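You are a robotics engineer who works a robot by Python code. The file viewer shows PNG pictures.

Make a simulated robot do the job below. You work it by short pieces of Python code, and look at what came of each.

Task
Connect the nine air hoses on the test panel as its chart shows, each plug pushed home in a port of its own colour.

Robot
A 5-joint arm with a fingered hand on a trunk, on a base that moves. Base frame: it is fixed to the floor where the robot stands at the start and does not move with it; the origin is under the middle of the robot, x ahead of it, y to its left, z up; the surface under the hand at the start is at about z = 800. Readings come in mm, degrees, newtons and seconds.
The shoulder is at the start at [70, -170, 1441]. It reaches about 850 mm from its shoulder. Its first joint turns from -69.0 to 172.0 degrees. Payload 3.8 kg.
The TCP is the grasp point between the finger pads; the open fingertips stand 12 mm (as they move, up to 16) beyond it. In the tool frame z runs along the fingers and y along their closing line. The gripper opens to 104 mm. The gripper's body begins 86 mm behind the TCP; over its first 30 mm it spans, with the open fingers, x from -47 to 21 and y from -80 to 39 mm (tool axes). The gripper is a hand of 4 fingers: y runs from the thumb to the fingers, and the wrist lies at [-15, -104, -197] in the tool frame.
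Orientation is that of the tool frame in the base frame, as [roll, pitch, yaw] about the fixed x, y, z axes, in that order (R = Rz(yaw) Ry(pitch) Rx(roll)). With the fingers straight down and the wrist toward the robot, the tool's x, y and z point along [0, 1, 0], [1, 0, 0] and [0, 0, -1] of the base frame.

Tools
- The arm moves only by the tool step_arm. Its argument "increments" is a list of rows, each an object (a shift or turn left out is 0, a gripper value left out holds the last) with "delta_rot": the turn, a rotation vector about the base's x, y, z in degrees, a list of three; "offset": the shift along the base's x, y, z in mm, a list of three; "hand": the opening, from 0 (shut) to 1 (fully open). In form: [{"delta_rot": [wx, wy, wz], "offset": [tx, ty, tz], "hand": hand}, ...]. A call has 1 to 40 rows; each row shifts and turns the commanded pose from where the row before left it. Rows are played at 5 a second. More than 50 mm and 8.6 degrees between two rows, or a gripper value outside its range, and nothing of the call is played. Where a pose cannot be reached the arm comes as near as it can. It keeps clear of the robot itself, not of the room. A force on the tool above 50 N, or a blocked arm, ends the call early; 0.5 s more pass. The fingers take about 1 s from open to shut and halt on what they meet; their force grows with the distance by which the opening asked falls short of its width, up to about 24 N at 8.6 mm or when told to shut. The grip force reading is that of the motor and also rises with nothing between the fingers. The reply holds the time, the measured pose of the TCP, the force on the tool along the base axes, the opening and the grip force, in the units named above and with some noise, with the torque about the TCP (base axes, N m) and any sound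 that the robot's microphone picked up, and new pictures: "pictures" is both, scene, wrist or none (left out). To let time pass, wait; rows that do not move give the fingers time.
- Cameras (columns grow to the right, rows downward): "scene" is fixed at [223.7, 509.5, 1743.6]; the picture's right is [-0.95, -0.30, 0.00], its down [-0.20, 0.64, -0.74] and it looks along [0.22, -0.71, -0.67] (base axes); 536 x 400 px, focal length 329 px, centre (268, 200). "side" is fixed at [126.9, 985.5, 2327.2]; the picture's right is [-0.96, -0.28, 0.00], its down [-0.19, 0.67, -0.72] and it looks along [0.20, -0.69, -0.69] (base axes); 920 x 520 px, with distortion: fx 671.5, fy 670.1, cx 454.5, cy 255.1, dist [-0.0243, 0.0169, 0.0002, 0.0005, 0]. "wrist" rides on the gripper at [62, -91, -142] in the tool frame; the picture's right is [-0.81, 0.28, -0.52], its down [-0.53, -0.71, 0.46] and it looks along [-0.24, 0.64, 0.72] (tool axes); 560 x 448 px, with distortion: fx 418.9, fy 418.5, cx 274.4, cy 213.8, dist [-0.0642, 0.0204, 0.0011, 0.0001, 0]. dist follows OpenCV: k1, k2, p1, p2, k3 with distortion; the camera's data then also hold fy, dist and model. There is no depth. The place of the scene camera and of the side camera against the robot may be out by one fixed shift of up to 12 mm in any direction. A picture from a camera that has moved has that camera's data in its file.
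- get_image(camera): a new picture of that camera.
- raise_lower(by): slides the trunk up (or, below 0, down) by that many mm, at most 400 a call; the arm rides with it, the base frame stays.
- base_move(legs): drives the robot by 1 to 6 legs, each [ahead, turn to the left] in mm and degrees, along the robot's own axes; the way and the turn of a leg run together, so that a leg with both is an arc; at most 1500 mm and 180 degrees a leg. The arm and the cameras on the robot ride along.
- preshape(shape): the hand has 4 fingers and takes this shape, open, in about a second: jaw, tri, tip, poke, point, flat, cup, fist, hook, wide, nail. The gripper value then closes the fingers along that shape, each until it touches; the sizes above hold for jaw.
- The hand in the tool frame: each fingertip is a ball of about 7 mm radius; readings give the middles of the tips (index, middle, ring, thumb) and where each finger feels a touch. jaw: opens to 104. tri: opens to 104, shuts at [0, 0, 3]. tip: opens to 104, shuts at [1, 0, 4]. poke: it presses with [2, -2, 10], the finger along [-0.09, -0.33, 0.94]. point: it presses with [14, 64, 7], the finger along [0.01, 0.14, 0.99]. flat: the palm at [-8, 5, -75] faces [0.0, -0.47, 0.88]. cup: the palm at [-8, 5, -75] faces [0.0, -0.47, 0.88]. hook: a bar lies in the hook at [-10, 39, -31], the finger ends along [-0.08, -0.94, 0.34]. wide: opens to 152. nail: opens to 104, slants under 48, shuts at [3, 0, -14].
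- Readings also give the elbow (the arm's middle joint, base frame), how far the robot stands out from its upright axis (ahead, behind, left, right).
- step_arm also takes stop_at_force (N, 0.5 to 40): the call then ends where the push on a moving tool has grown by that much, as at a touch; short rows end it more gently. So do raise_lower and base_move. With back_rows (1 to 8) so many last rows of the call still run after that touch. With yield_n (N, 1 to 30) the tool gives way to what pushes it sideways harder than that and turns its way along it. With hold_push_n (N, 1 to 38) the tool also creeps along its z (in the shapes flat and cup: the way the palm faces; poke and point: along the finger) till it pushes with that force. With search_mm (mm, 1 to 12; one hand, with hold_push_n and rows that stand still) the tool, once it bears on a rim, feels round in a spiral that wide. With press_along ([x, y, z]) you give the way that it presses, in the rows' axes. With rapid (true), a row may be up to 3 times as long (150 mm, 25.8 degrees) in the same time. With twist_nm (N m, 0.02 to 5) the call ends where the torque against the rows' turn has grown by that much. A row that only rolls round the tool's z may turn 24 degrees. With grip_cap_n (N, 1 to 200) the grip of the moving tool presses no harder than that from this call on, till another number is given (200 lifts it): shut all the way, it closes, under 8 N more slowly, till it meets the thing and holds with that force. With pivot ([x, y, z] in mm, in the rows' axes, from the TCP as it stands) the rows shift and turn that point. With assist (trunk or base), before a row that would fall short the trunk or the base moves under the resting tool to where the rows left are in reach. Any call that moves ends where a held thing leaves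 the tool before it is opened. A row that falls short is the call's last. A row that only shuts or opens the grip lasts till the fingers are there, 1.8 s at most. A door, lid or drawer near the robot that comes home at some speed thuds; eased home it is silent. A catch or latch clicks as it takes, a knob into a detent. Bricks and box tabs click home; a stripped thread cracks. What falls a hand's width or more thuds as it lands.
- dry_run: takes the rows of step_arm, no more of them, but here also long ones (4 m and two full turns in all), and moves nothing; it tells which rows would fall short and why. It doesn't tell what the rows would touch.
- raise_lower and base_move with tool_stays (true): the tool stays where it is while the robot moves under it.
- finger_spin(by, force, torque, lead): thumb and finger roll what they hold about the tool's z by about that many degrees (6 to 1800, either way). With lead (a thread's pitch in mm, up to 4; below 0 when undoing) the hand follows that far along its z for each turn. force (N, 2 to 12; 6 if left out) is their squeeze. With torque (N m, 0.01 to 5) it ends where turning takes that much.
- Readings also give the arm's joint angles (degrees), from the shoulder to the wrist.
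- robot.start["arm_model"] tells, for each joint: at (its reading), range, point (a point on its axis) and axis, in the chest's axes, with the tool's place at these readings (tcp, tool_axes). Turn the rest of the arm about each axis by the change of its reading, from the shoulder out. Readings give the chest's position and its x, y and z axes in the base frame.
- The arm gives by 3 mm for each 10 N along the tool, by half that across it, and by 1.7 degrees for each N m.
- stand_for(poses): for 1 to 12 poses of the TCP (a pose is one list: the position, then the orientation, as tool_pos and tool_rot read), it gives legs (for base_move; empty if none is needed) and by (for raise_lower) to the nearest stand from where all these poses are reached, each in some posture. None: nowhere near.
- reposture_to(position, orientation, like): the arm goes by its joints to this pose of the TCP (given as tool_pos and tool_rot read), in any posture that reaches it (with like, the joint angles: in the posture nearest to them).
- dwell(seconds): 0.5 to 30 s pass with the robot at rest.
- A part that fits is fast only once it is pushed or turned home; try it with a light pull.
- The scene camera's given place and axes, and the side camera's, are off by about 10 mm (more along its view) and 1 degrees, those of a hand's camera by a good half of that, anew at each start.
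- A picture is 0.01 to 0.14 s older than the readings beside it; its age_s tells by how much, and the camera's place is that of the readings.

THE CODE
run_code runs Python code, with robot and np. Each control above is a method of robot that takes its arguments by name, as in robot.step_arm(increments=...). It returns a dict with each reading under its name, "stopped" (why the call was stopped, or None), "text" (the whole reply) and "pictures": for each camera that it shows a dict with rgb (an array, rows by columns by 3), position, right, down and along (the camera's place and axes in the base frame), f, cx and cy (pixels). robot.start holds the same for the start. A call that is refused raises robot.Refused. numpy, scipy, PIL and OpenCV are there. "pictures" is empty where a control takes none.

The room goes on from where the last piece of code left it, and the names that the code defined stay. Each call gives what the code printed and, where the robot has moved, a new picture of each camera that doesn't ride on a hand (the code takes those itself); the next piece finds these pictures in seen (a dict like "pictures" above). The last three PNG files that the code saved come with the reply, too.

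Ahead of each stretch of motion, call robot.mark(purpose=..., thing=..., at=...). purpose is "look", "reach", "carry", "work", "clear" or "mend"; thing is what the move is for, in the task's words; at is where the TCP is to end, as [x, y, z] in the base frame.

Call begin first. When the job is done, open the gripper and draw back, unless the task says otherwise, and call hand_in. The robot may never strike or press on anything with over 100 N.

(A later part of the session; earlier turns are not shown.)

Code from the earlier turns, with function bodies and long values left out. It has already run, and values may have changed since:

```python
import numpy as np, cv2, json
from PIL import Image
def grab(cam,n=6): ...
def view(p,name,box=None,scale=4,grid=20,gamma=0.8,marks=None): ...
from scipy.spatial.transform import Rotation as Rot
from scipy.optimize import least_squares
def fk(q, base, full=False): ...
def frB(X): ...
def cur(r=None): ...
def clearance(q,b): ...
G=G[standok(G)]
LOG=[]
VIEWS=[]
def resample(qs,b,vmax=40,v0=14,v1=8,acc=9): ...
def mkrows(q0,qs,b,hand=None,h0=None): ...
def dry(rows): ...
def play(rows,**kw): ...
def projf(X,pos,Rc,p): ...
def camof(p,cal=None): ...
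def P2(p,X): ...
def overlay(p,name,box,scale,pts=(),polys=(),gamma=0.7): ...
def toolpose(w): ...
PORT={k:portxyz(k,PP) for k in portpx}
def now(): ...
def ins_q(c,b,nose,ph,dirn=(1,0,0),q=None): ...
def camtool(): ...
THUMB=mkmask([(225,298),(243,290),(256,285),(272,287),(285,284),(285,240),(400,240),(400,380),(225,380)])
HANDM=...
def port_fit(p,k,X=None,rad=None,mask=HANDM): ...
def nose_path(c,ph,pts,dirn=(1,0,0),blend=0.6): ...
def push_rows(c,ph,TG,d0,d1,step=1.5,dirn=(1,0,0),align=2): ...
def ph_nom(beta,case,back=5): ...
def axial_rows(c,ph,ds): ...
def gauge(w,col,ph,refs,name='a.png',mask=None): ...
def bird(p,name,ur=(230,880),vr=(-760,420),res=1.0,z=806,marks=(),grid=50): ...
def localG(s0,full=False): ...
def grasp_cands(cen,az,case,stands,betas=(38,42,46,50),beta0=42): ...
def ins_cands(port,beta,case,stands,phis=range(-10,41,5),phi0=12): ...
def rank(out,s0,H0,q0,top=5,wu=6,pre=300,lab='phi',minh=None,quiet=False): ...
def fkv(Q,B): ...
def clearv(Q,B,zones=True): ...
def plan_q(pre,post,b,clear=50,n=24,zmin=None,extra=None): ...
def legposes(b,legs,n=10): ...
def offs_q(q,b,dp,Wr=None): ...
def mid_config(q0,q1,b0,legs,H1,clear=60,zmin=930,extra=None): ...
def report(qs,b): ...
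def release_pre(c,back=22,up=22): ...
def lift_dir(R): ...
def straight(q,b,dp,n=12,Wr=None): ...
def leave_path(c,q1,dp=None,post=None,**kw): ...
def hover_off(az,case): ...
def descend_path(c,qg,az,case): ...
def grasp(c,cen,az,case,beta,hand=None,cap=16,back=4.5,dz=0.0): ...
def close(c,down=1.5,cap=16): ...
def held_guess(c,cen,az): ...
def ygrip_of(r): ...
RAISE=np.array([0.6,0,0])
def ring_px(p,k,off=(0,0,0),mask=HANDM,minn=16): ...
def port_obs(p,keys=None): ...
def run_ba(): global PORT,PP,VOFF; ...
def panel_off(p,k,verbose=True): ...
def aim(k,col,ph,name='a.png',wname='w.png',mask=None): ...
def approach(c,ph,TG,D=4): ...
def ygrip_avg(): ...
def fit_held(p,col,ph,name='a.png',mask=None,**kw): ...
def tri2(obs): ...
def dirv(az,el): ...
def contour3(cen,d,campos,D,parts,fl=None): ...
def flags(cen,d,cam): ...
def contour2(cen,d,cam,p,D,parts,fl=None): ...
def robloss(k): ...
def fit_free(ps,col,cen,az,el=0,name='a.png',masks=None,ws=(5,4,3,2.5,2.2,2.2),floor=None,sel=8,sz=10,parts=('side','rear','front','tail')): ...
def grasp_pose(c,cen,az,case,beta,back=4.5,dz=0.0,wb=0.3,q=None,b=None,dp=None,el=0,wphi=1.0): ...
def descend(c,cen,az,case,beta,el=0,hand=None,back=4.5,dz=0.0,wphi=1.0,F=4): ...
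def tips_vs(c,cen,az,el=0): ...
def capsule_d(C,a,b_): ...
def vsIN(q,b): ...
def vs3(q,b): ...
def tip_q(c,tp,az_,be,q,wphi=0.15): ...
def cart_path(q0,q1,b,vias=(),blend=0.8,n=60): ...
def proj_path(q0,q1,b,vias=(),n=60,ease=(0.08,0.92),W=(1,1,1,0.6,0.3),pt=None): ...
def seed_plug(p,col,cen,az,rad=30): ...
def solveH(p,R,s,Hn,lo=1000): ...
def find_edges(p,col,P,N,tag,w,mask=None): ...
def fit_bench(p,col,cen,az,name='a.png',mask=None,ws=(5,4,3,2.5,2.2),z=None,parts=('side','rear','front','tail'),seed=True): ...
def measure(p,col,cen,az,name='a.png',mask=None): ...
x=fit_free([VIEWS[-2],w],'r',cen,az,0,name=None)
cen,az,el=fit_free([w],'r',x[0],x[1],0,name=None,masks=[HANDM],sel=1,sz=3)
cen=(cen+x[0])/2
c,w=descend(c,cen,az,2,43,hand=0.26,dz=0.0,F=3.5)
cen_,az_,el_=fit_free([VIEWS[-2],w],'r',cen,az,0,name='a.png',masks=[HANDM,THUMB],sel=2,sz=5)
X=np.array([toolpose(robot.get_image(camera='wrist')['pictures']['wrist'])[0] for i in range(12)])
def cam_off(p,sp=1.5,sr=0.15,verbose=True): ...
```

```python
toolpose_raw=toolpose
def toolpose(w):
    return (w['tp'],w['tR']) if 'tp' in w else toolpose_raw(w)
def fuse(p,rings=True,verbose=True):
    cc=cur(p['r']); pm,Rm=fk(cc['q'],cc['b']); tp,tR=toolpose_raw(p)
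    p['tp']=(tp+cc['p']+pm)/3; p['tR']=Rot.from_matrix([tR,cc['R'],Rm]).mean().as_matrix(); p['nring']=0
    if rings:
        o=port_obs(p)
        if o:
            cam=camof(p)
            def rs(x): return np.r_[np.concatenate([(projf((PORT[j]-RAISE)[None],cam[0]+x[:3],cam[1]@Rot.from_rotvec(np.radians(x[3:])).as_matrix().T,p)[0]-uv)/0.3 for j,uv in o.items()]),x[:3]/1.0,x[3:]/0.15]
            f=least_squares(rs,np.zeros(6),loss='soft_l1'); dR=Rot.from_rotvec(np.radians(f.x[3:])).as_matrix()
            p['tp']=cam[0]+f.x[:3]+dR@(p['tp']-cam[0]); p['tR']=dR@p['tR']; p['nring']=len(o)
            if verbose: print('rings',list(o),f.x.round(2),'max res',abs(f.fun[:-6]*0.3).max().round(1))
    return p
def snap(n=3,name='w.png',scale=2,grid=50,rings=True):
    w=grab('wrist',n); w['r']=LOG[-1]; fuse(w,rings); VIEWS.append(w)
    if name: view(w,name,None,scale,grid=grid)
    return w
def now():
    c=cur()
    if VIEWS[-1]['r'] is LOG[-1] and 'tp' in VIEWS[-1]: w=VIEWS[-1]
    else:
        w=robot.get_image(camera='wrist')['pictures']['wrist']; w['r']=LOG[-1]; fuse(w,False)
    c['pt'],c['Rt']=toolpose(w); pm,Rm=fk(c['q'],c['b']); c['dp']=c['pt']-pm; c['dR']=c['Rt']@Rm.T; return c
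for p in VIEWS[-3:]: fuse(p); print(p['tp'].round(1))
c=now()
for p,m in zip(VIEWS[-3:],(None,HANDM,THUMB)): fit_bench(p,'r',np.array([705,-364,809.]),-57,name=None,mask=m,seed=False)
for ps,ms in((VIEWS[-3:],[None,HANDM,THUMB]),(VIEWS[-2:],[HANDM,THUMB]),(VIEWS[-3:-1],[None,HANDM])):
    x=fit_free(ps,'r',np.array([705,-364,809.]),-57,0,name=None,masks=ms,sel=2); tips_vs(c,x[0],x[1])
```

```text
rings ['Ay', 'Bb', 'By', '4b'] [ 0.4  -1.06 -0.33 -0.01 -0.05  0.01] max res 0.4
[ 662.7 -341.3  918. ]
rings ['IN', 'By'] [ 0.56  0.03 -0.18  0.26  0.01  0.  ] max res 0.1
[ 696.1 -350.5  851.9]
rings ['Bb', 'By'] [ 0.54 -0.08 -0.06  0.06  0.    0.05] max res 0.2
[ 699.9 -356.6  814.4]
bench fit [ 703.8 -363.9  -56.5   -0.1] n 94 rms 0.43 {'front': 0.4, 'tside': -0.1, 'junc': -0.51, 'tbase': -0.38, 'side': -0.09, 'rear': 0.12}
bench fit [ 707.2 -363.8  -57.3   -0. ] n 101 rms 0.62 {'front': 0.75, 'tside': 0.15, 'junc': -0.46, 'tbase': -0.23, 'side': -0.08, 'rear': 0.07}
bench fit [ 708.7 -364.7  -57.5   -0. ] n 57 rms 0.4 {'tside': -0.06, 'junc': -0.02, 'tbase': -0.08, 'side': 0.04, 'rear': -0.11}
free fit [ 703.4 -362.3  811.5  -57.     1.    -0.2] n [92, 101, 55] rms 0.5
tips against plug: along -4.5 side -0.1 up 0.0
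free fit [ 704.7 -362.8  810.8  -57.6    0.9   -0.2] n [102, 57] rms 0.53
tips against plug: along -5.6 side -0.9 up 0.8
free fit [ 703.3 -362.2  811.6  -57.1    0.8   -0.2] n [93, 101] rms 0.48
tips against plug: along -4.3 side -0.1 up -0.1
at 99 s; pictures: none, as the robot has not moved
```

```python
cen,az=np.array([703.7,-362.4,811.2]),-57.2
g=held_guess(c,cen,az)
c,w=close(c,down=1.0,cap=16)
ph=fit_held(w,'r',g); print(LOG[-1].get('touch'))
view(w,'w.png',(170,190,350,370),5)
```

```text
t 100.1 stopped: None | p [ 701.3 -356.1  813.5] q [-13.7  53.4  58.5  -6.9   7.7] b [  73.9  125.8   24.6 1317.5] | F [ 1.1 -1.   5.9] w 7.7 g 16.0 | fk err [ 1.6  1.3 -1. ] [0.  0.1 0. ]
    {'mean force': [0.72, 0.19, 2.44], 'touch': [[2.8, 7.5, 7.0], None, None, [1.3, -8.3, 3.4]], "joints allow a turn about the tool's z of": [0.0, 0.0]}
   tips [1.6, 10.6, 4.3] [0.0, -13.2, 3.1]
rings ['Bb', 'By'] [ 0.54 -0.19  0.9   0.03 -0.07  0.04] max res 0.2
held n 51 rms 0.29 dr 0.0 | ahead 6.5 low 1.0 y -0.4 beta -40.3 yaw 2.2 nose [-17.1   0.7  26.3]
[[2.8, 7.5, 7.0], None, None, [1.3, -8.3, 3.4]]
at 100 s; pictures: scene, side, a.png, w.png
```

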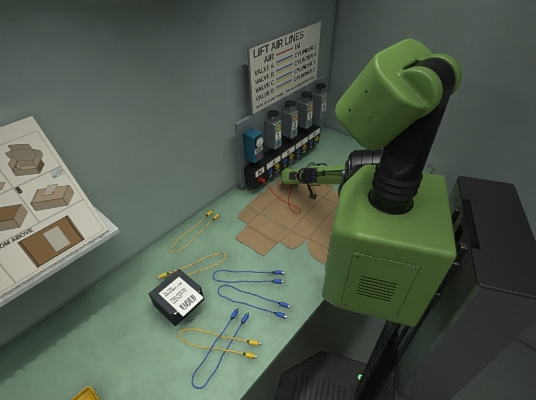

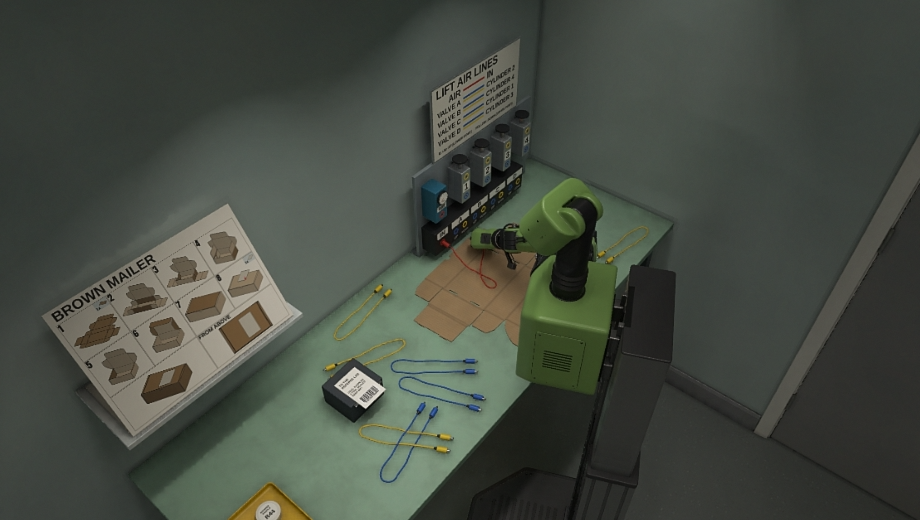

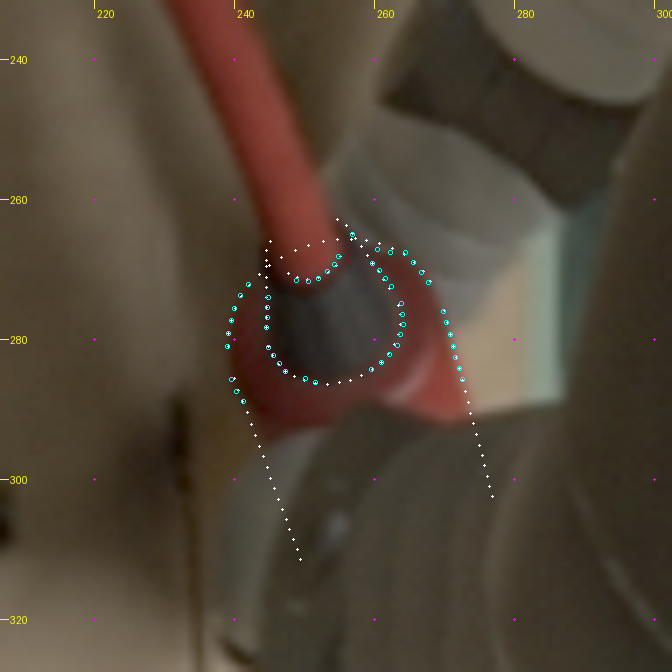

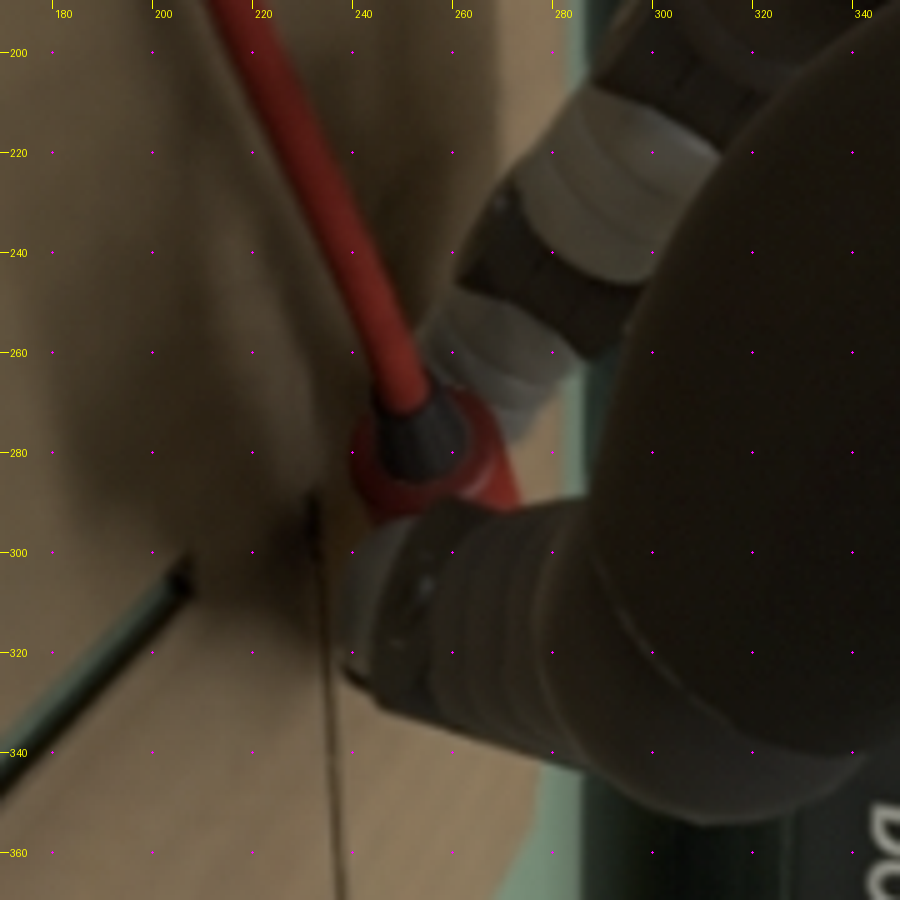

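```python
ph0=ph
def cam_at(q,b):
    p,R=fk(q,b); cp,cR=camtool(); return p+R@cp,cR@R.T
for D in(20,25,30,35,40,50):
    q,e=ins_q(c,c['b'],PORT['AIR']-[D,0,0],ph,q=[2,46,96,-77,-104]); cp,cR=cam_at(q,c['b']); a=np.linspace(0,6.28,24)
    uv=projf(PORT['AIR']+11.6*np.c_[0*a,np.cos(a),np.sin(a)],cp,cR,w); print(D,q.round(),round(e,2),uv.mean(0).round(),'hidden',HANDM[uv[:,1].astype(int),uv[:,0].astype(int)].mean().round(2),THUMB[uv[:,1].astype(int),uv[:,0].astype(int)].mean().round(2),clearance(q,c['b'])['hand'].round())
q1,e=ins_q(c,c['b'],PORT['AIR']-[38,0,0],ph,q=[2,46,96,-77,-104]); q1a,e=ins_q(c,c['b'],PORT['AIR']-[70,0,10],ph,q=q1)
s=straight(c['q'],c['b'],[-3,2,28]); t=s[-1]-s[0]
path=np.r_[s,plan_q([s[-1],s[-1]+1.2*t],[q1a,q1],c['b'],clear=40)]
qs=resample(path,c['b'],vmax=36,v0=8); report(qs,c['b'])
Image.fromarray((w['rgb']*np.where(THUMB,0.5,1)[...,None]+np.where(THUMB,60,0)[...,None]).astype(np.uint8)).save('a.png')
```

```text
20 [ -6.  51. 103. -78. -98.] 0.0 [274. 337.] hidden 0.62 1.0 58.0
25 [ -7.  51. 104. -78. -97.] 0.0 [275. 341.] hidden 0.58 1.0 63.0
30 [ -8.  52. 105. -78. -96.] 0.0 [276. 345.] hidden 0.5 1.0 68.0
35 [ -9.  52. 106. -79. -95.] 0.0 [277. 349.] hidden 0.42 1.0 73.0
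40 [-10.  53. 107. -79. -94.] 0.0 [279. 353.] hidden 0.38 1.0 78.0
50 [-13.  54. 109. -80. -92.] 0.0 [281. 360.] hidden 0.25 1.0 88.0
rows 22 env [-2 10 26 30 34 38 42 43 42 41 40 40 41 40 40 42 46 46 46 46 44 40] self 265.0
  path [[699, -357, 820], [695, -361, 860], [697, -378, 890], [702, -381, 922], [708, -353, 951], [705, -295, 970], [693, -241, 981], [697, -224, 987]] [ 697. -224.  987.]
at 100 s; pictures: a.png
```

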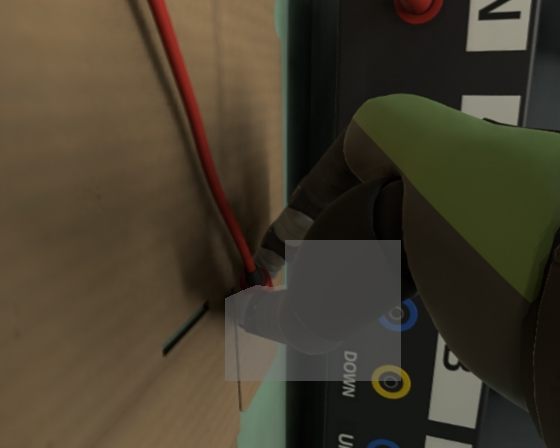

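```python
HANDC=np.zeros((448,560),np.uint8)
cv2.fillPoly(HANDC,[np.array([(236,322),(236,302),(243,292),(256,288),(272,289),(252,258),(260,243),(268,224),(286,205),(310,170),(345,125),(368,97),(400,90),(560,125),(560,448),(530,448),(520,412),(470,388),(430,340),(415,295),(370,332),(345,348),(320,358),(298,355),(284,347),(244,335)],np.int32)],1); HANDC=HANDC.astype(bool)
off=np.array([-35,-5,-10.])
q1,e=ins_q(c,c['b'],PORT['AIR']+off,ph,q=[2,46,96,-77,-104]); q1a,e=ins_q(c,c['b'],PORT['AIR']+off+[-22,-15,-12],ph,q=q1)
cp,cR=cam_at(q1,c['b']); uv=projf(PORT['AIR']+11.6*np.c_[0*a,np.cos(a),np.sin(a)],cp,cR,w); print(uv.mean(0).round(),HANDC[uv[:,1].astype(int),uv[:,0].astype(int)].mean())
s=straight(c['q'],c['b'],[-3,2,28]); t=s[-1]-s[0]
path=np.r_[s,plan_q([s[-1],s[-1]+1.2*t],[q1a,q1],c['b'],clear=38)]
qs=resample(path,c['b'],vmax=34,v0=6,acc=7); report(qs,c['b']); rows=mkrows(c['q'],qs,c['b']); t=dry(rows); assert t.startswith('every'),t
robot.mark(purpose='carry',thing='second plug of the red hose to AIR',at=list(frB(fk(q1,c['b'])[0])))
r=play(rows); w=snap(name='w.png'); c=now(); ph=fit_held(w,'r',ph)
```

```text
[283. 367.] 0.16666666666666666
rows 23 env [-3  6 21 28 31 35 38 41 41 39 38 38 39 38 38 39 42 43 44 46 47 45 42] self 266.0
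  path [[699, -357, 819], [696, -358, 856], [699, -373, 886], [703, -375, 918], [709, -346, 948], [708, -295, 964], [699, -254, 971], [697, -232, 976]] [ 700. -229.  977.]
t 105.5 stopped: None | p [ 699.4 -226.7  976.5] q [-10.2  52.3 105.1 -76.6 -94.1] b [  74.3  125.4   24.6 1317.4] | F [-0.   0.5  0.2] w 9.0 g 7.9 | fk err [ 0.2  1.8 -0.3] [ 0.1 -0.   0.1]
    {'touch': [[1.0, 5.5, 4.1], None, None, [1.0, -7.5, 4.4]], "joints allow a turn about the tool's z of": [0.0, 0.0]}
rings ['AIR', 'Ab', 'Ay', 'Bb', 'By', 'Cb', '1b'] [ 0.56 -0.38  0.34  0.17  0.04 -0.08] max res 0.6
held n 57 rms 0.5 dr -0.1 | ahead 6.4 low 1.2 y -0.7 beta -40.7 yaw -3.5 nose [-17.   -2.5  26.1]
at 105 s; pictures: scene, side, w.png, a.png
```

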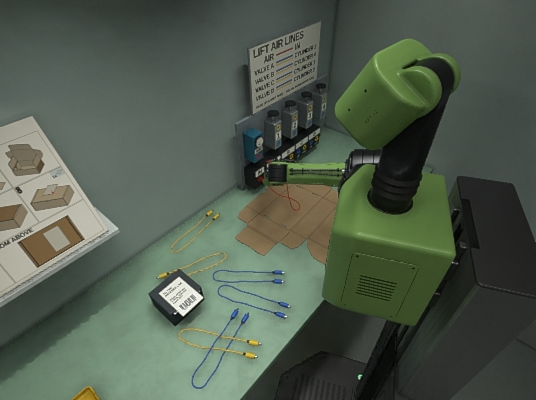

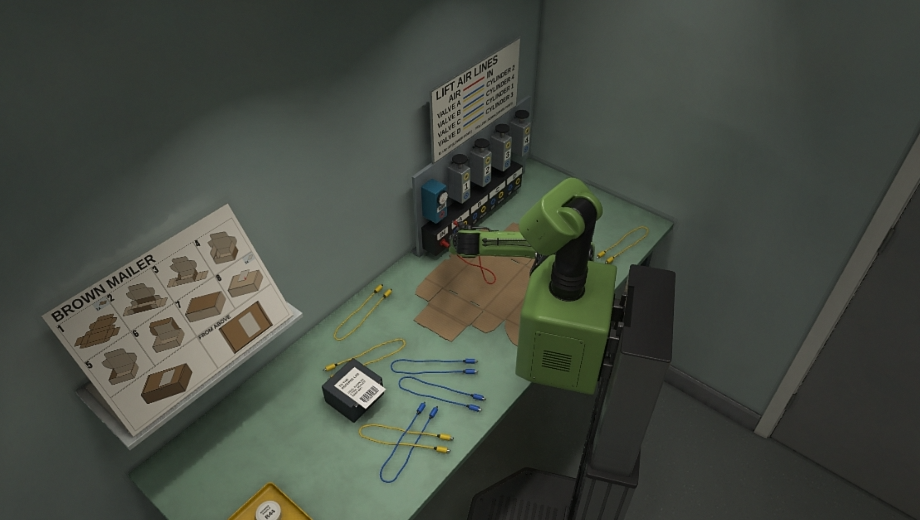

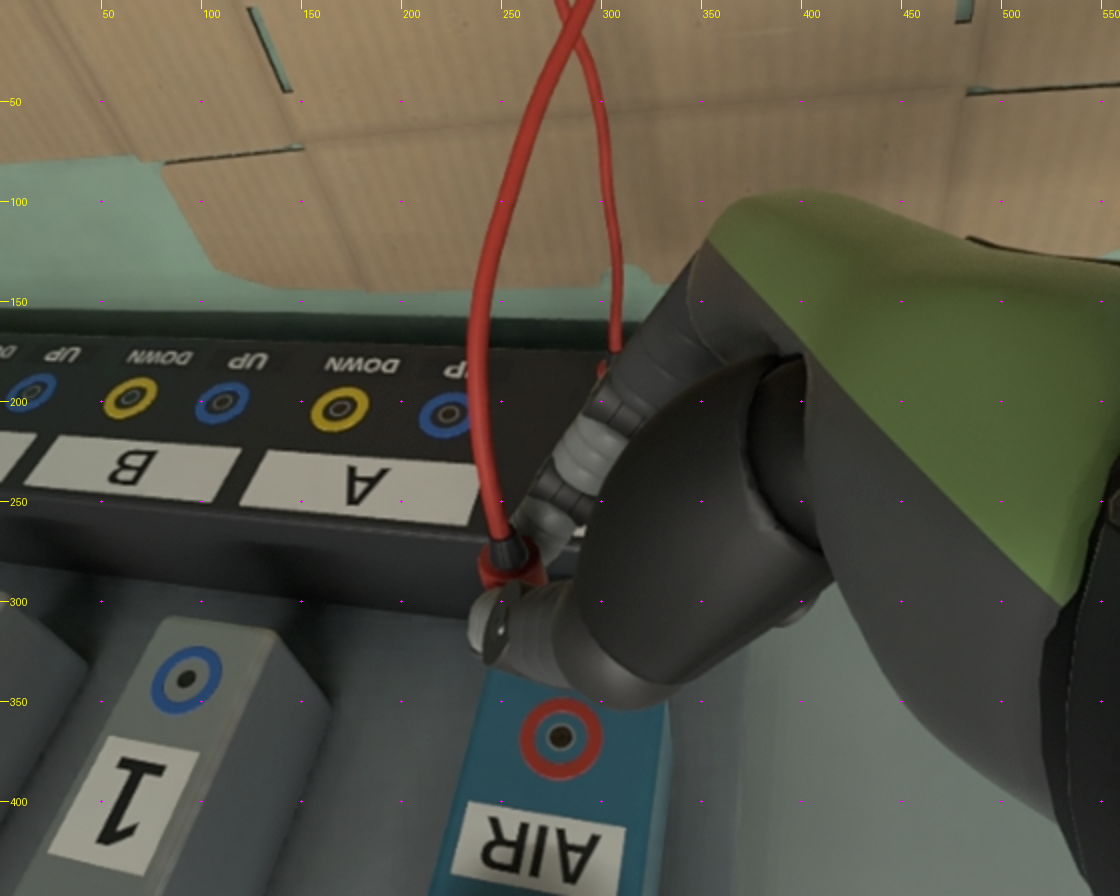

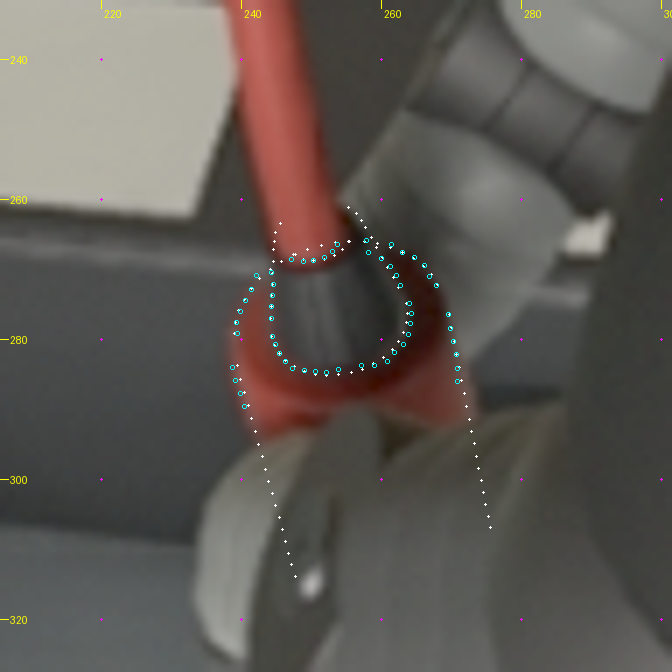

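```python
w=snap(n=10,name=None); c=now()
for sa in((6,4),(20,20)):
    ph_=fit_held(w,'r',ph,name=None,sa=sa)
ph=fit_held(w,'r',ph_,name=None)
TG=PORT['AIR']+panel_off(w,'AIR'); print(TG-PORT['AIR'],(c['pt']+c['Rt']@ph[0]-TG).round(1),(c['Rt']@ph[1]).round(3))
view(w,'b.png',(255,343,305,393),12,grid=10,marks=[P2(w,TG-RAISE)])
robot.mark(purpose='work',thing='second plug of the red hose into AIR',at=list(frB(c['pt']+TG-c['pt']-c['Rt']@ph[0]+[9,0,0])))
c0=c; r=approach(c,ph,TG,D=4)
w=snap(n=8,name='w.png'); c=now(); ph=fit_held(w,'r',ph); print((c['pt']+c['Rt']@ph[0]-TG).round(1),(c['Rt']@ph[1]).round(3))
```

```text
rings ['AIR', 'Ab', 'Ay', 'Bb', 'By', 'Cb', '1b'] [ 0.56 -0.38  0.34  0.17  0.04 -0.08] max res 0.6
held n 56 rms 0.5 dr -0.0 | ahead 6.6 low 1.2 y -0.7 beta -40.7 yaw -4.3 nose [-17.   -2.9  26.3]
held n 57 rms 0.5 dr -0.0 | ahead 6.5 low 1.2 y -0.7 beta -40.6 yaw -4.0 nose [-17.   -2.7  26.2]
held n 57 rms 0.49 dr -0.0 | ahead 6.5 low 1.2 y -0.7 beta -40.6 yaw -4.0 nose [-17.   -2.7  26.2]
rings ['AIR', 'Ab', 'Ay', 'Bb', 'By', 'Cb', '1b'] off [ 0.1 -0.1 -0.3]
[ 0.065 -0.114 -0.311] [-36.6  -5.   -8. ] [ 0.994 -0.003  0.106]
t 107.6 stopped: None | p [ 732.8 -222.8  987.4] q [   1.5   47.1   98.1  -81.8 -109.5] b [  74.3  125.4   24.6 1317.4] | F [ 0.3  0.  -0.1] w 9.0 g 6.9 | fk err [0.2 0.8 0.2] [-0.   0.1  0. ]
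    {'touch': [[2.0, 5.1, 3.4], None, None, [1.1, -8.2, 3.9]], "joints allow a turn about the tool's z of": [0.0, 0.0]}
rings ['Ab', 'Ay', 'Bb', 'By', 'Cb', '1b'] [ 1.03 -0.95 -0.56  0.1  -0.   -0.  ] max res 0.3
held n 52 rms 0.5 dr -0.0 | ahead 6.4 low 0.8 y -0.9 beta -41.8 yaw -2.7 nose [-17.7  -2.3  25.5]
[-3.   0.5 -1.1] [ 0.999  0.024 -0.023]
at 108 s; pictures: scene, side, b.png, w.png, a.png
```

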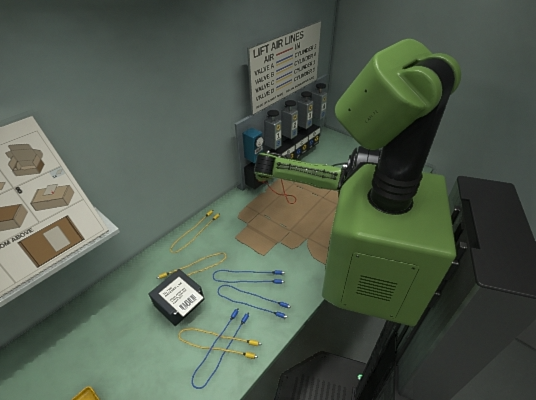

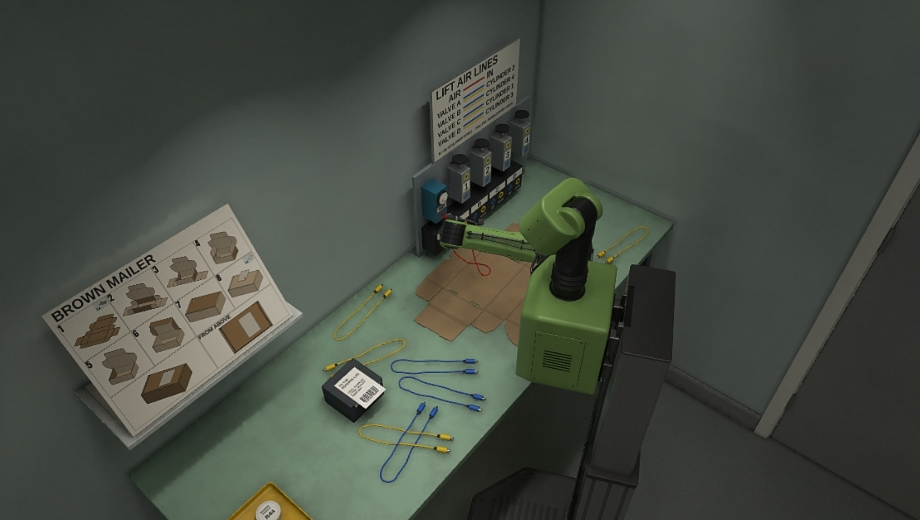

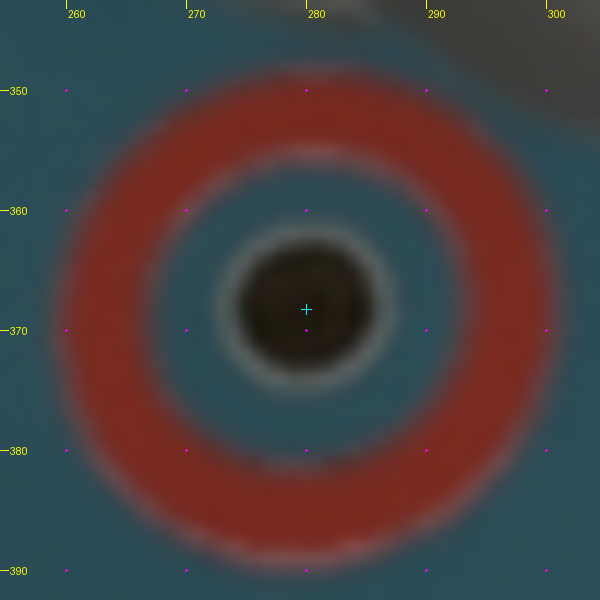

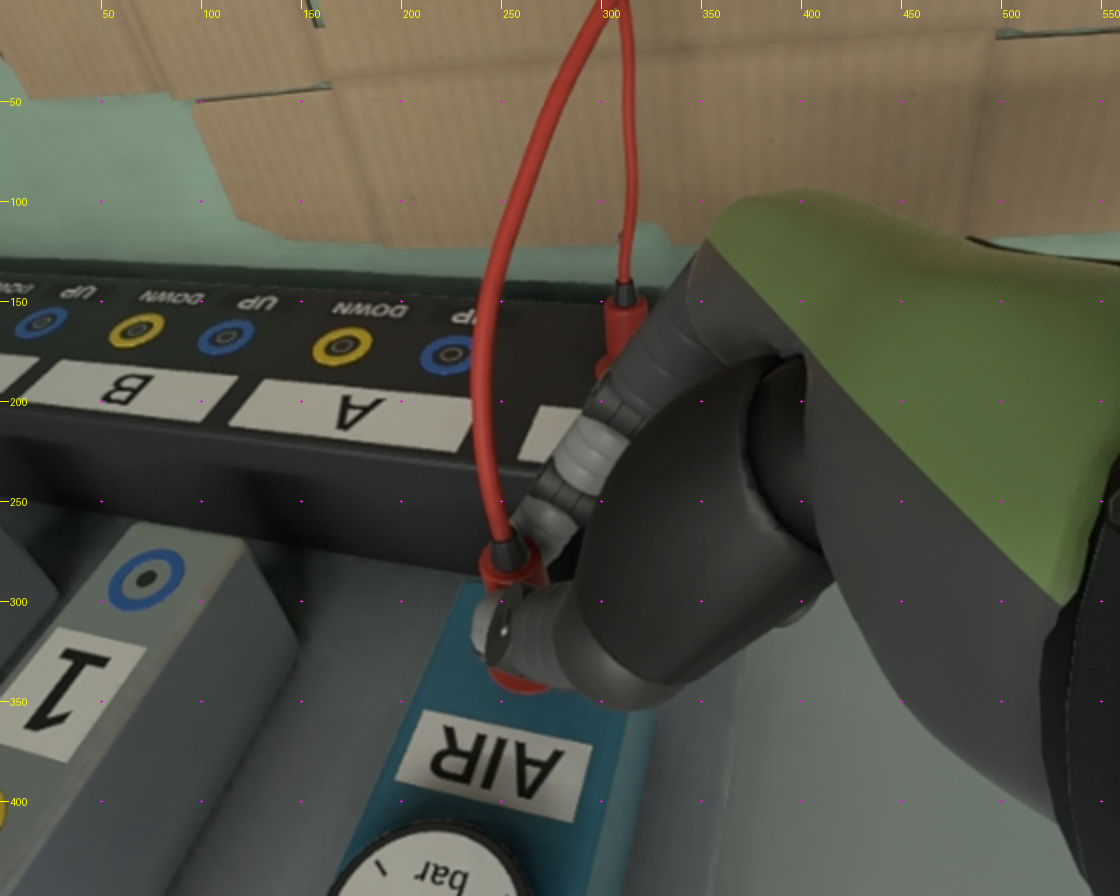

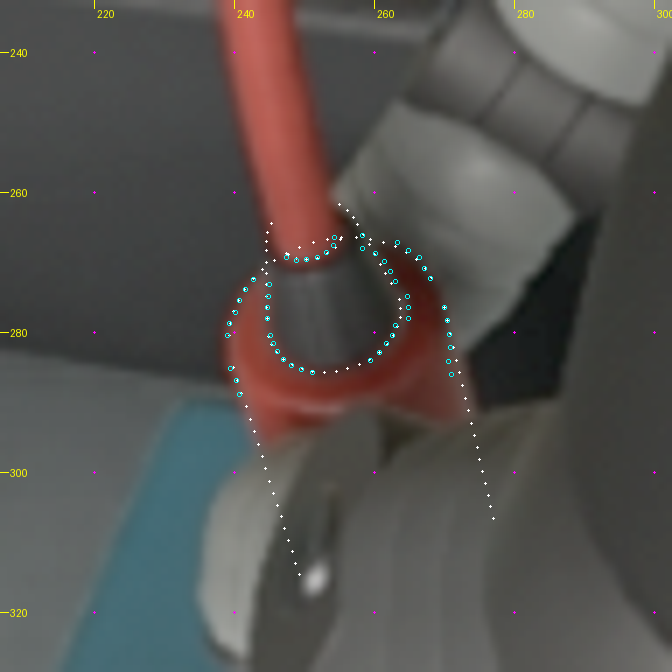

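```python
TH2=np.zeros((448,560),np.uint8); cv2.fillPoly(TH2,[np.array([(230,335),(232,300),(240,294),(248,291),(256,288),(266,290),(276,290),(290,286),(300,240),(400,240),(400,380),(300,356),(284,345),(244,334)],np.int32)],1); TH2=TH2.astype(bool)
phs=[fit_held(p,'r',ph,mask=TH2,name='a.png') for p in (VIEWS[-2],w)]
a=np.linspace(0,2*np.pi,60); ring=lambda X,r:X+r*np.c_[0*a,np.cos(a),np.sin(a)]
nose=c['pt']+c['Rt']@phs[-1][0]; print((nose-TG).round(1))
overlay(w,'b.png',(228,285,298,355),11,pts=list(P2(w,ring(TG-RAISE,11.6)))+list(P2(w,ring(TG,3.2))),polys=[P2(w,ring(nose,2.8))])
```

```text
held n 60 rms 0.5 dr -0.0 | ahead 6.3 low 1.2 y -0.9 beta -40.4 yaw -4.2 nose [-16.8  -3.   26. ]
held n 59 rms 0.52 dr -0.0 | ahead 6.4 low 0.8 y -0.9 beta -41.9 yaw -2.8 nose [-17.8  -2.3  25.5]
[-2.9  0.5 -1. ]
at 108 s; pictures: a.png, b.png
```

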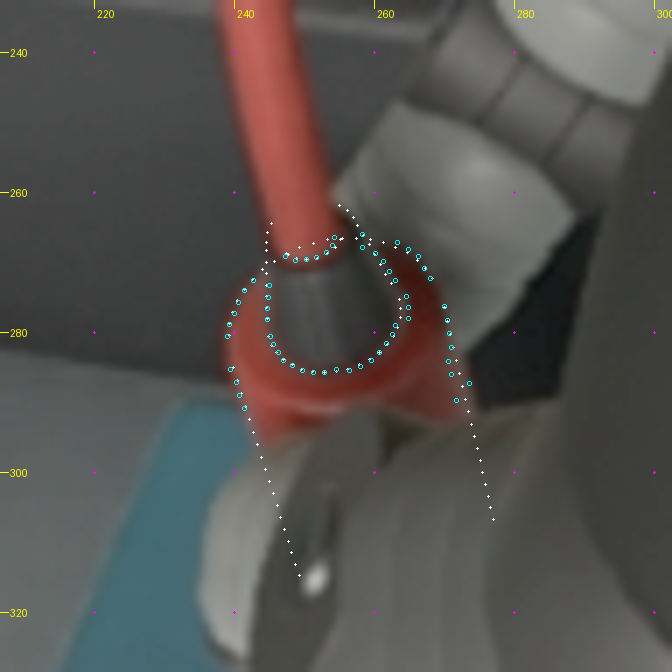

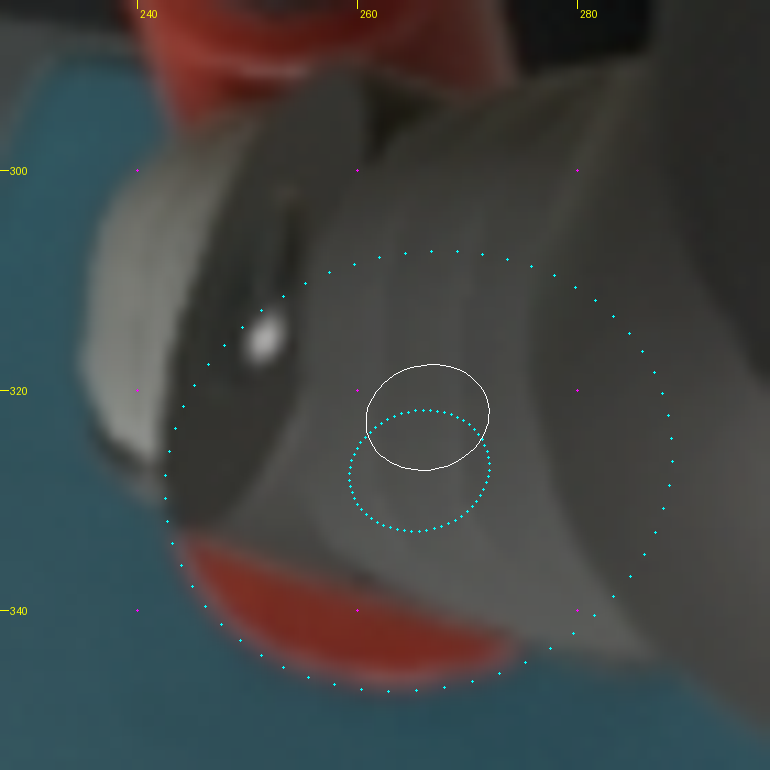

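```python
ph=(0.75*phs[1][0]+0.25*phs[0][0],0.75*phs[1][1]+0.25*phs[0][1])
rows,qs=push_rows(c,ph,TG,-2.0,8,step=1.25); t=dry(rows); assert t.startswith('every'),t
r=play(rows,stop_at_force=2.5)
w=snap(n=5,name=None); c=now(); ph2=fit_held(w,'r',ph,mask=TH2); print((c['pt']+c['Rt']@ph2[0]-TG).round(1),(c['Rt']@ph2[1]).round(3))
view(w,'w.png',(190,220,340,370),5)
```

```text
t 110.1 stopped: stopped in row 10: the force on the tool changed by as much as was asked; the commanded pose now lies on the row's line, as far along as the tool got | p [ 739.3 -223.7  987.4] q [   3.4   46.4   96.3  -81.5 -109.2] b [  74.1  125.3   24.6 1317.4] | F [-0.9 -0.3 -1.2] w 9.0 g 10.0 | fk err [0.1 0.7 0. ] [ 0.  0. -0.]
    {'touch': [[0.9, 4.3, 3.7], None, None, [0.8, -7.8, 2.9]], "joints allow a turn about the tool's z of": [0.0, 0.0], 'stopped in row 10': "the force on the tool changed by as much as was asked; the commanded pose now lies on the row's line, as far along as the tool got"}
rings ['Ab', 'Ay', 'Bb', 'By', 'Cb', '1b'] [ 0.91 -0.72 -0.31  0.09  0.02  0.03] max res 0.3
held n 59 rms 0.46 dr -0.0 | ahead 6.5 low 0.7 y -1.1 beta -39.8 yaw -0.6 nose [-17.1  -1.4  26.3]
[ 3.9 -1.9 -1.6] [ 0.998 -0.033 -0.049]
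at 110 s; pictures: scene, side, a.png, w.png
```

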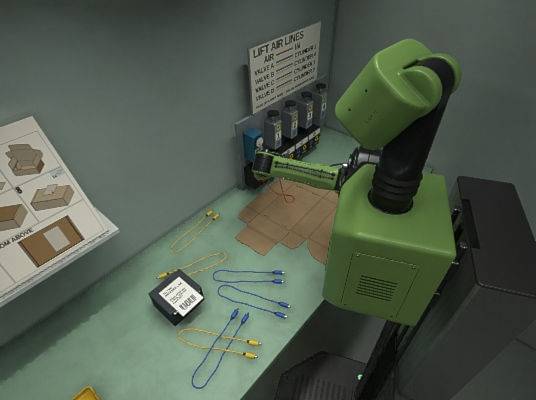

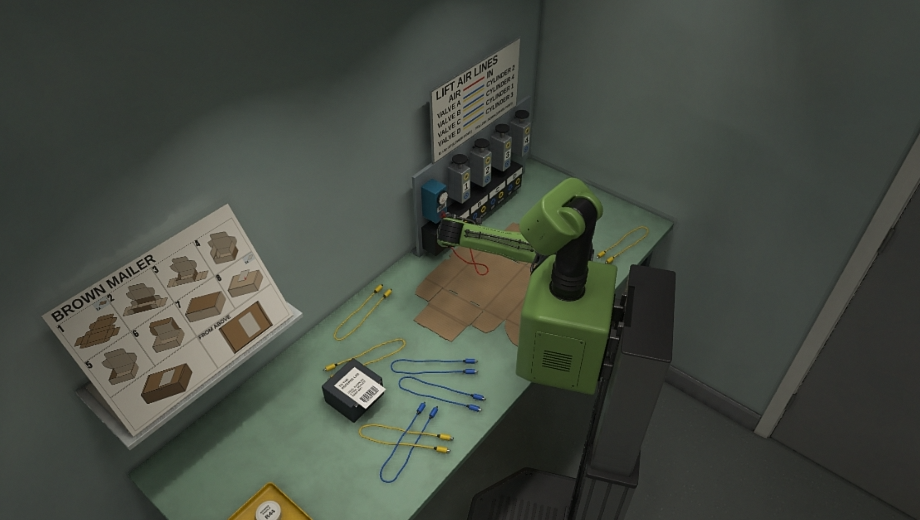

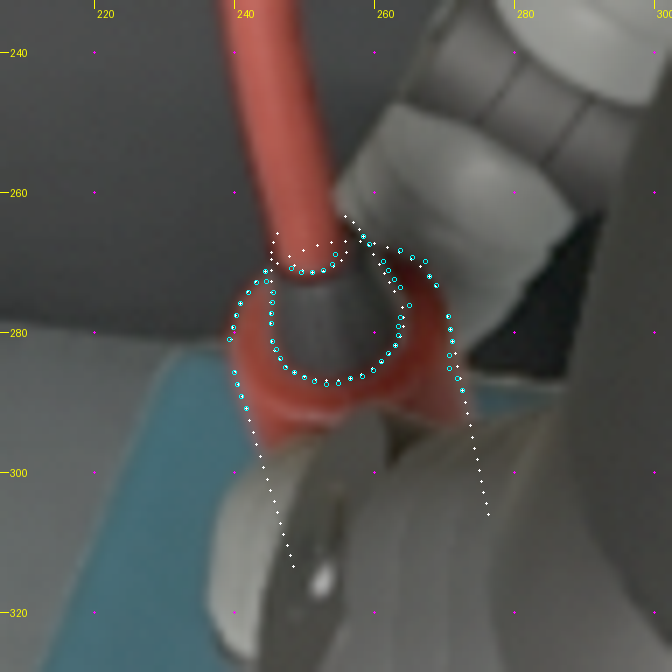

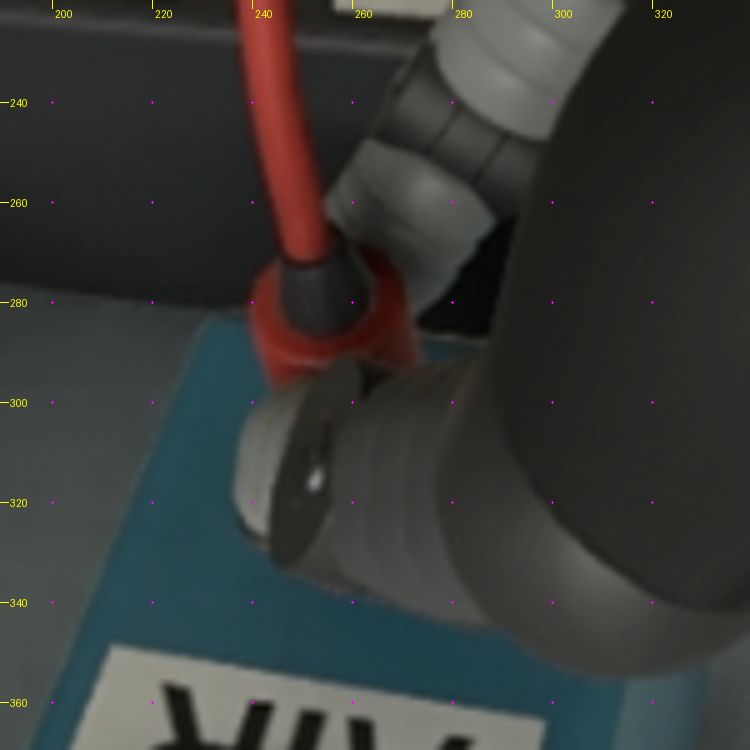

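```python
rear=c['pt']+c['Rt']@(ph2[0]-35.2*ph2[1]); ax=np.array([35.2,*(TG-rear)[1:]]); ax/=np.linalg.norm(ax)
ph=(c['Rt'].T@(rear+35.2*ax-c['pt']),c['Rt'].T@ax); print(ph,ax)
def push_to(c,ph,ds,lat=(0,0),dirn=None):
    n0=c['pt']+c['Rt']@ph[0]; a0=c['Rt']@ph[1]; q=c['q']; qs=[]
    for i,d in enumerate(ds):
        t=min(1,(i+1)/2); q,e=ins_q(c,c['b'],n0+[d,lat[0]*t,lat[1]*t],ph,a0 if dirn is None else a0*(1-t)+np.array(dirn)*t,q); qs.append(q)
    return mkrows(c['q'],qs,c['b'])
rows=push_to(c,ph,np.arange(1.5,15.1,1.5),lat=(0,-0.4))+[{}]; t=dry(rows); assert t.startswith('every'),t
r=play(rows,stop_at_force=16,grip_cap_n=18)
w=snap(n=4,name=None); c=now(); ph2=fit_held(w,'r',ph,mask=TH2,name=None); print((c['pt']+c['Rt']@ph2[0]-TG).round(1),(c['Rt']@ph2[1]).round(3))
view(w,'w.png',(190,220,340,370),5)
```

```text
(array([-18.514,  -2.888,  24.959]), array([-0.68 , -0.053,  0.732])) [ 1.     0.02  -0.005]
t 112.4 stopped: None | p [ 749.5 -222.1  985.4] q [   6.2   45.1   93.3  -80.7 -111. ] b [  72.7  125.6   24.6 1318.5] | F [-11.9   0.6  -2.3] w 7.7 g 18.1 | fk err [ 0.5  0.9 -0.6] [ 0.  -0.   0.1]
    {'touch': [[2.5, 6.6, 4.2], None, None, [2.9, -7.0, 2.3]], "joints allow a turn about the tool's z of": [0.0, 0.0], 'heard': 'snap'}
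rings ['Ab', 'Ay', 'Bb', 'By', '1b'] [ 0.46 -0.4  -0.49  0.09 -0.04 -0.03] max res 0.1
held n 61 rms 0.34 dr -0.1 | ahead 2.9 low 1.3 y -0.9 beta -42.0 yaw -7.0 nose [-14.9  -3.9  23. ]
[ 9.8 -0.5 -0.6] [ 0.998 -0.004  0.06 ]
at 113 s; pictures: scene, side, w.png
```

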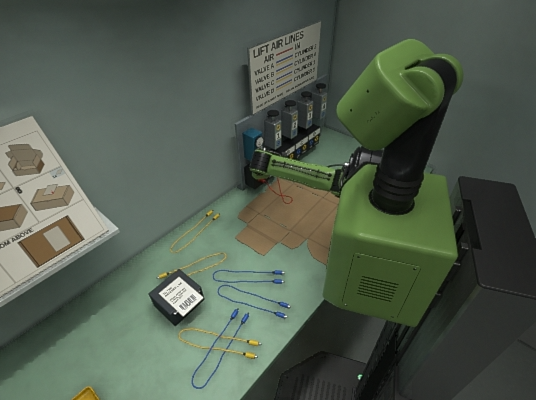

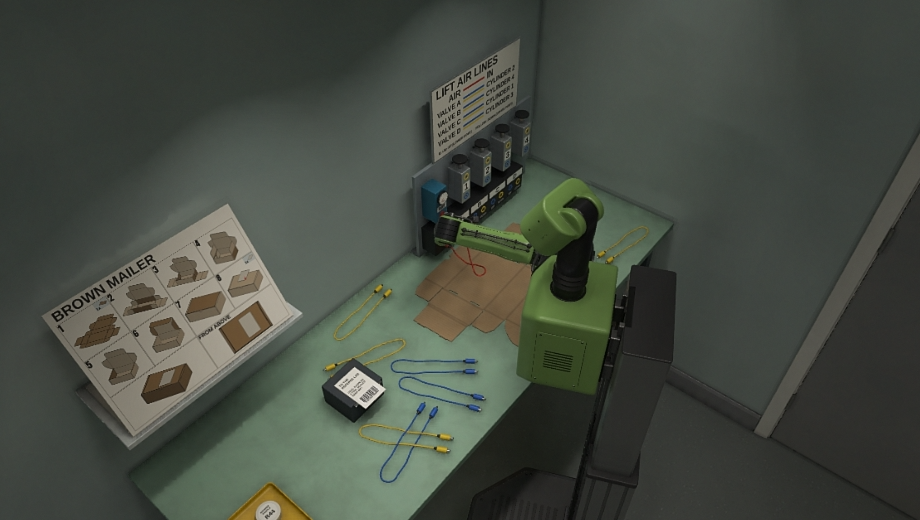

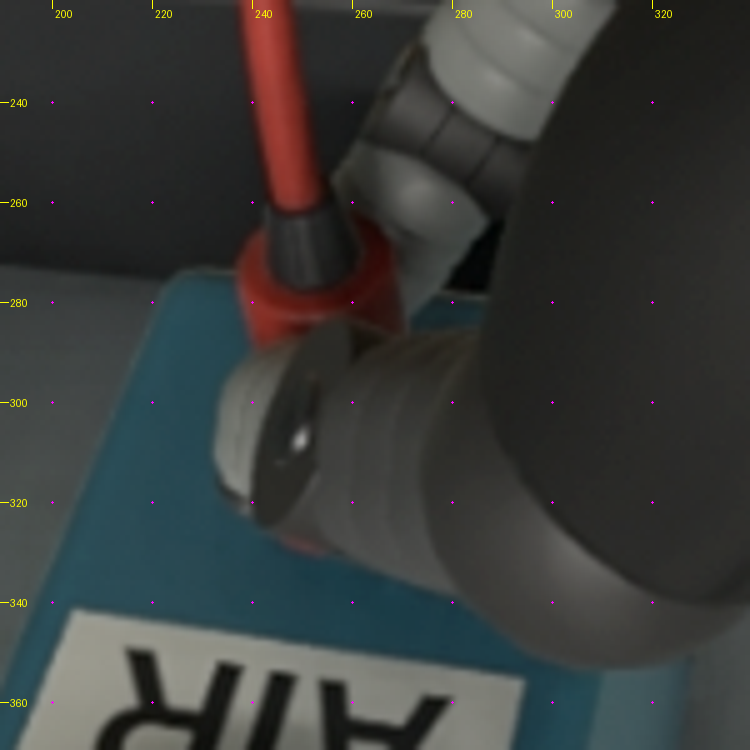

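```python
rows=axial_rows(c,ph2,[-3.5,-7,-9,-10.5])+[{},{}]; t=dry(rows); assert t.startswith('every'),t
r=play(rows)
w=snap(n=4,name=None); c=now(); ph2=fit_held(w,'r',ph,mask=TH2,name=None); print((c['pt']+c['Rt']@ph2[0]-TG).round(1),(c['Rt']@ph2[1]).round(3))
```

```text
t 113.8 stopped: None | p [ 747.1 -221.6  986.5] q [   4.7   45.9   94.9  -80.7 -109.8] b [  74.3  125.8   24.7 1317.4] | F [ 3.4 -1.1  0.1] w 6.6 g 18.1 | fk err [ 0.9  1.4 -0.8] [ 0.1  0.  -0. ]
    {'mean force': [3.07, -2.58, -0.7], 'touch': [[2.1, 6.1, 3.4], None, None, [1.7, -7.2, 2.8]], "joints allow a turn about the tool's z of": [0.0, 0.0]}
rings ['Ab', 'Ay', 'Bb', 'By', '1b'] [ 0.7  -0.9  -0.84  0.08 -0.01 -0.01] max res 0.1
held n 59 rms 0.48 dr -0.0 | ahead 5.6 low 1.0 y -0.9 beta -40.8 yaw -3.9 nose [-16.6  -2.8  25.3]
[10.2 -0.3 -1.1] [ 1.    -0.017  0.014]
at 114 s; pictures: scene, side
```

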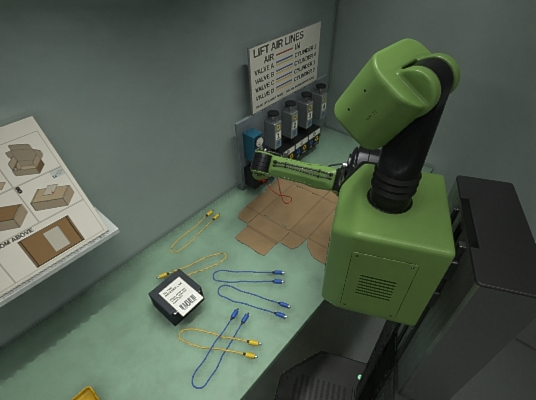

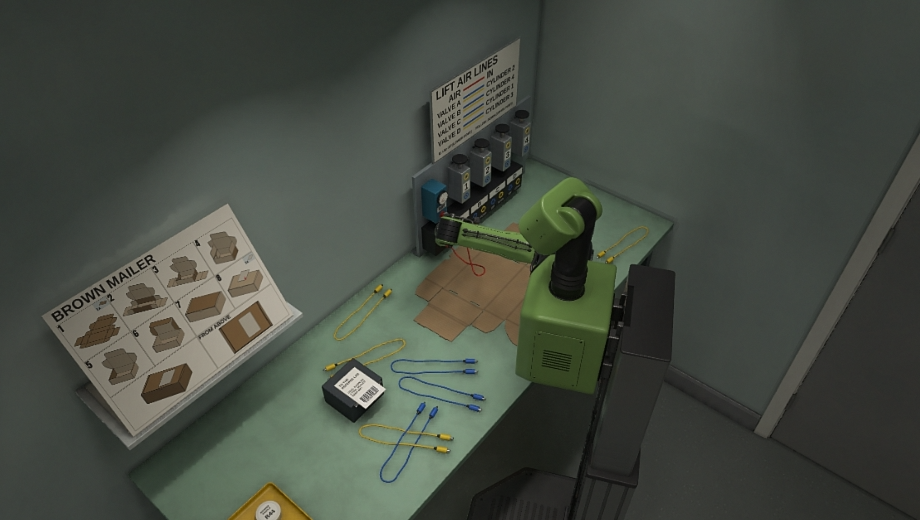

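```python
DONE={'IN':'R','AIR':'R'}
import time; t0=time.time()
print(len(G),G.min(0),G.max(0))
Gs=G[::4]
for pos in((380,-550),(520,-550),(420,-300),(560,-300)):
    print(pos)
    for case in(1,2):
        line=''
        for az_ in range(-180,180,20):
            out=grasp_cands(np.array([*pos,808.]),az_,case,Gs,betas=(42,48))
            out=[o for o in out if o[4]<1.5]
            if out:
                Q=np.array([o[2] for o in out]); B=np.array([np.r_[o[0],o[1]] for o in out]); env,slf,_,_=clearv(Q,B,zones=False); out=[o for o,s_ in zip(out,slf) if s_>30]
            line+='%d:%d '%(az_,len(out))
        print('  case',case,line)
print(time.time()-t0)
```

```text
17112 [-200. -500.  -10.] [175. 625. 115.]
(380, -550)
  case 1 -180:0 -160:0 -140:0 -120:3 -100:10 -80:35 -60:107 -40:207 -20:271 0:192 20:159 40:235 60:215 80:177 100:73 120:19 140:4 160:0 
  case 2 -180:44 -160:105 -140:251 -120:443 -100:441 -80:218 -60:223 -40:200 -20:182 0:137 20:53 40:17 60:1 80:0 100:0 120:0 140:1 160:10 
(520, -550)
  case 1 -180:0 -160:0 -140:0 -120:0 -100:0 -80:8 -60:40 -40:115 -20:266 0:318 20:267 40:247 60:205 80:143 100:34 120:0 140:0 160:0 
  case 2 -180:13 -160:56 -140:124 -120:302 -100:472 -80:461 -60:318 -40:283 -20:163 0:106 20:26 40:2 60:0 80:0 100:0 120:0 140:0 160:1 
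(420, -300)
  case 1 -180:0 -160:0 -140:0 -120:0 -100:4 -80:35 -60:82 -40:207 -20:300 0:295 20:205 40:245 60:251 80:261 100:234 120:114 140:36 160:0 
  case 2 -180:29 -160:92 -140:221 -120:450 -100:519 -80:325 -60:259 -40:226 -20:254 0:212 20:183 40:95 60:25 80:0 100:0 120:0 140:0 160:5 
(560, -300)
  case 1 -180:0 -160:0 -140:0 -120:0 -100:0 -80:7 -60:28 -40:45 -20:264 0:343 20:328 40:300 60:343 80:252 100:174 120:31 140:0 160:0 
  case 2 -180:3 -160:51 -140:91 -120:243 -100:497 -80:551 -60:444 -40:414 -20:321 0:192 20:107 40:23 60:0 80:0 100:0 120:0 140:0 160:0 
147.94802522659302
at 114 s; pictures: none, as the robot has not moved
```

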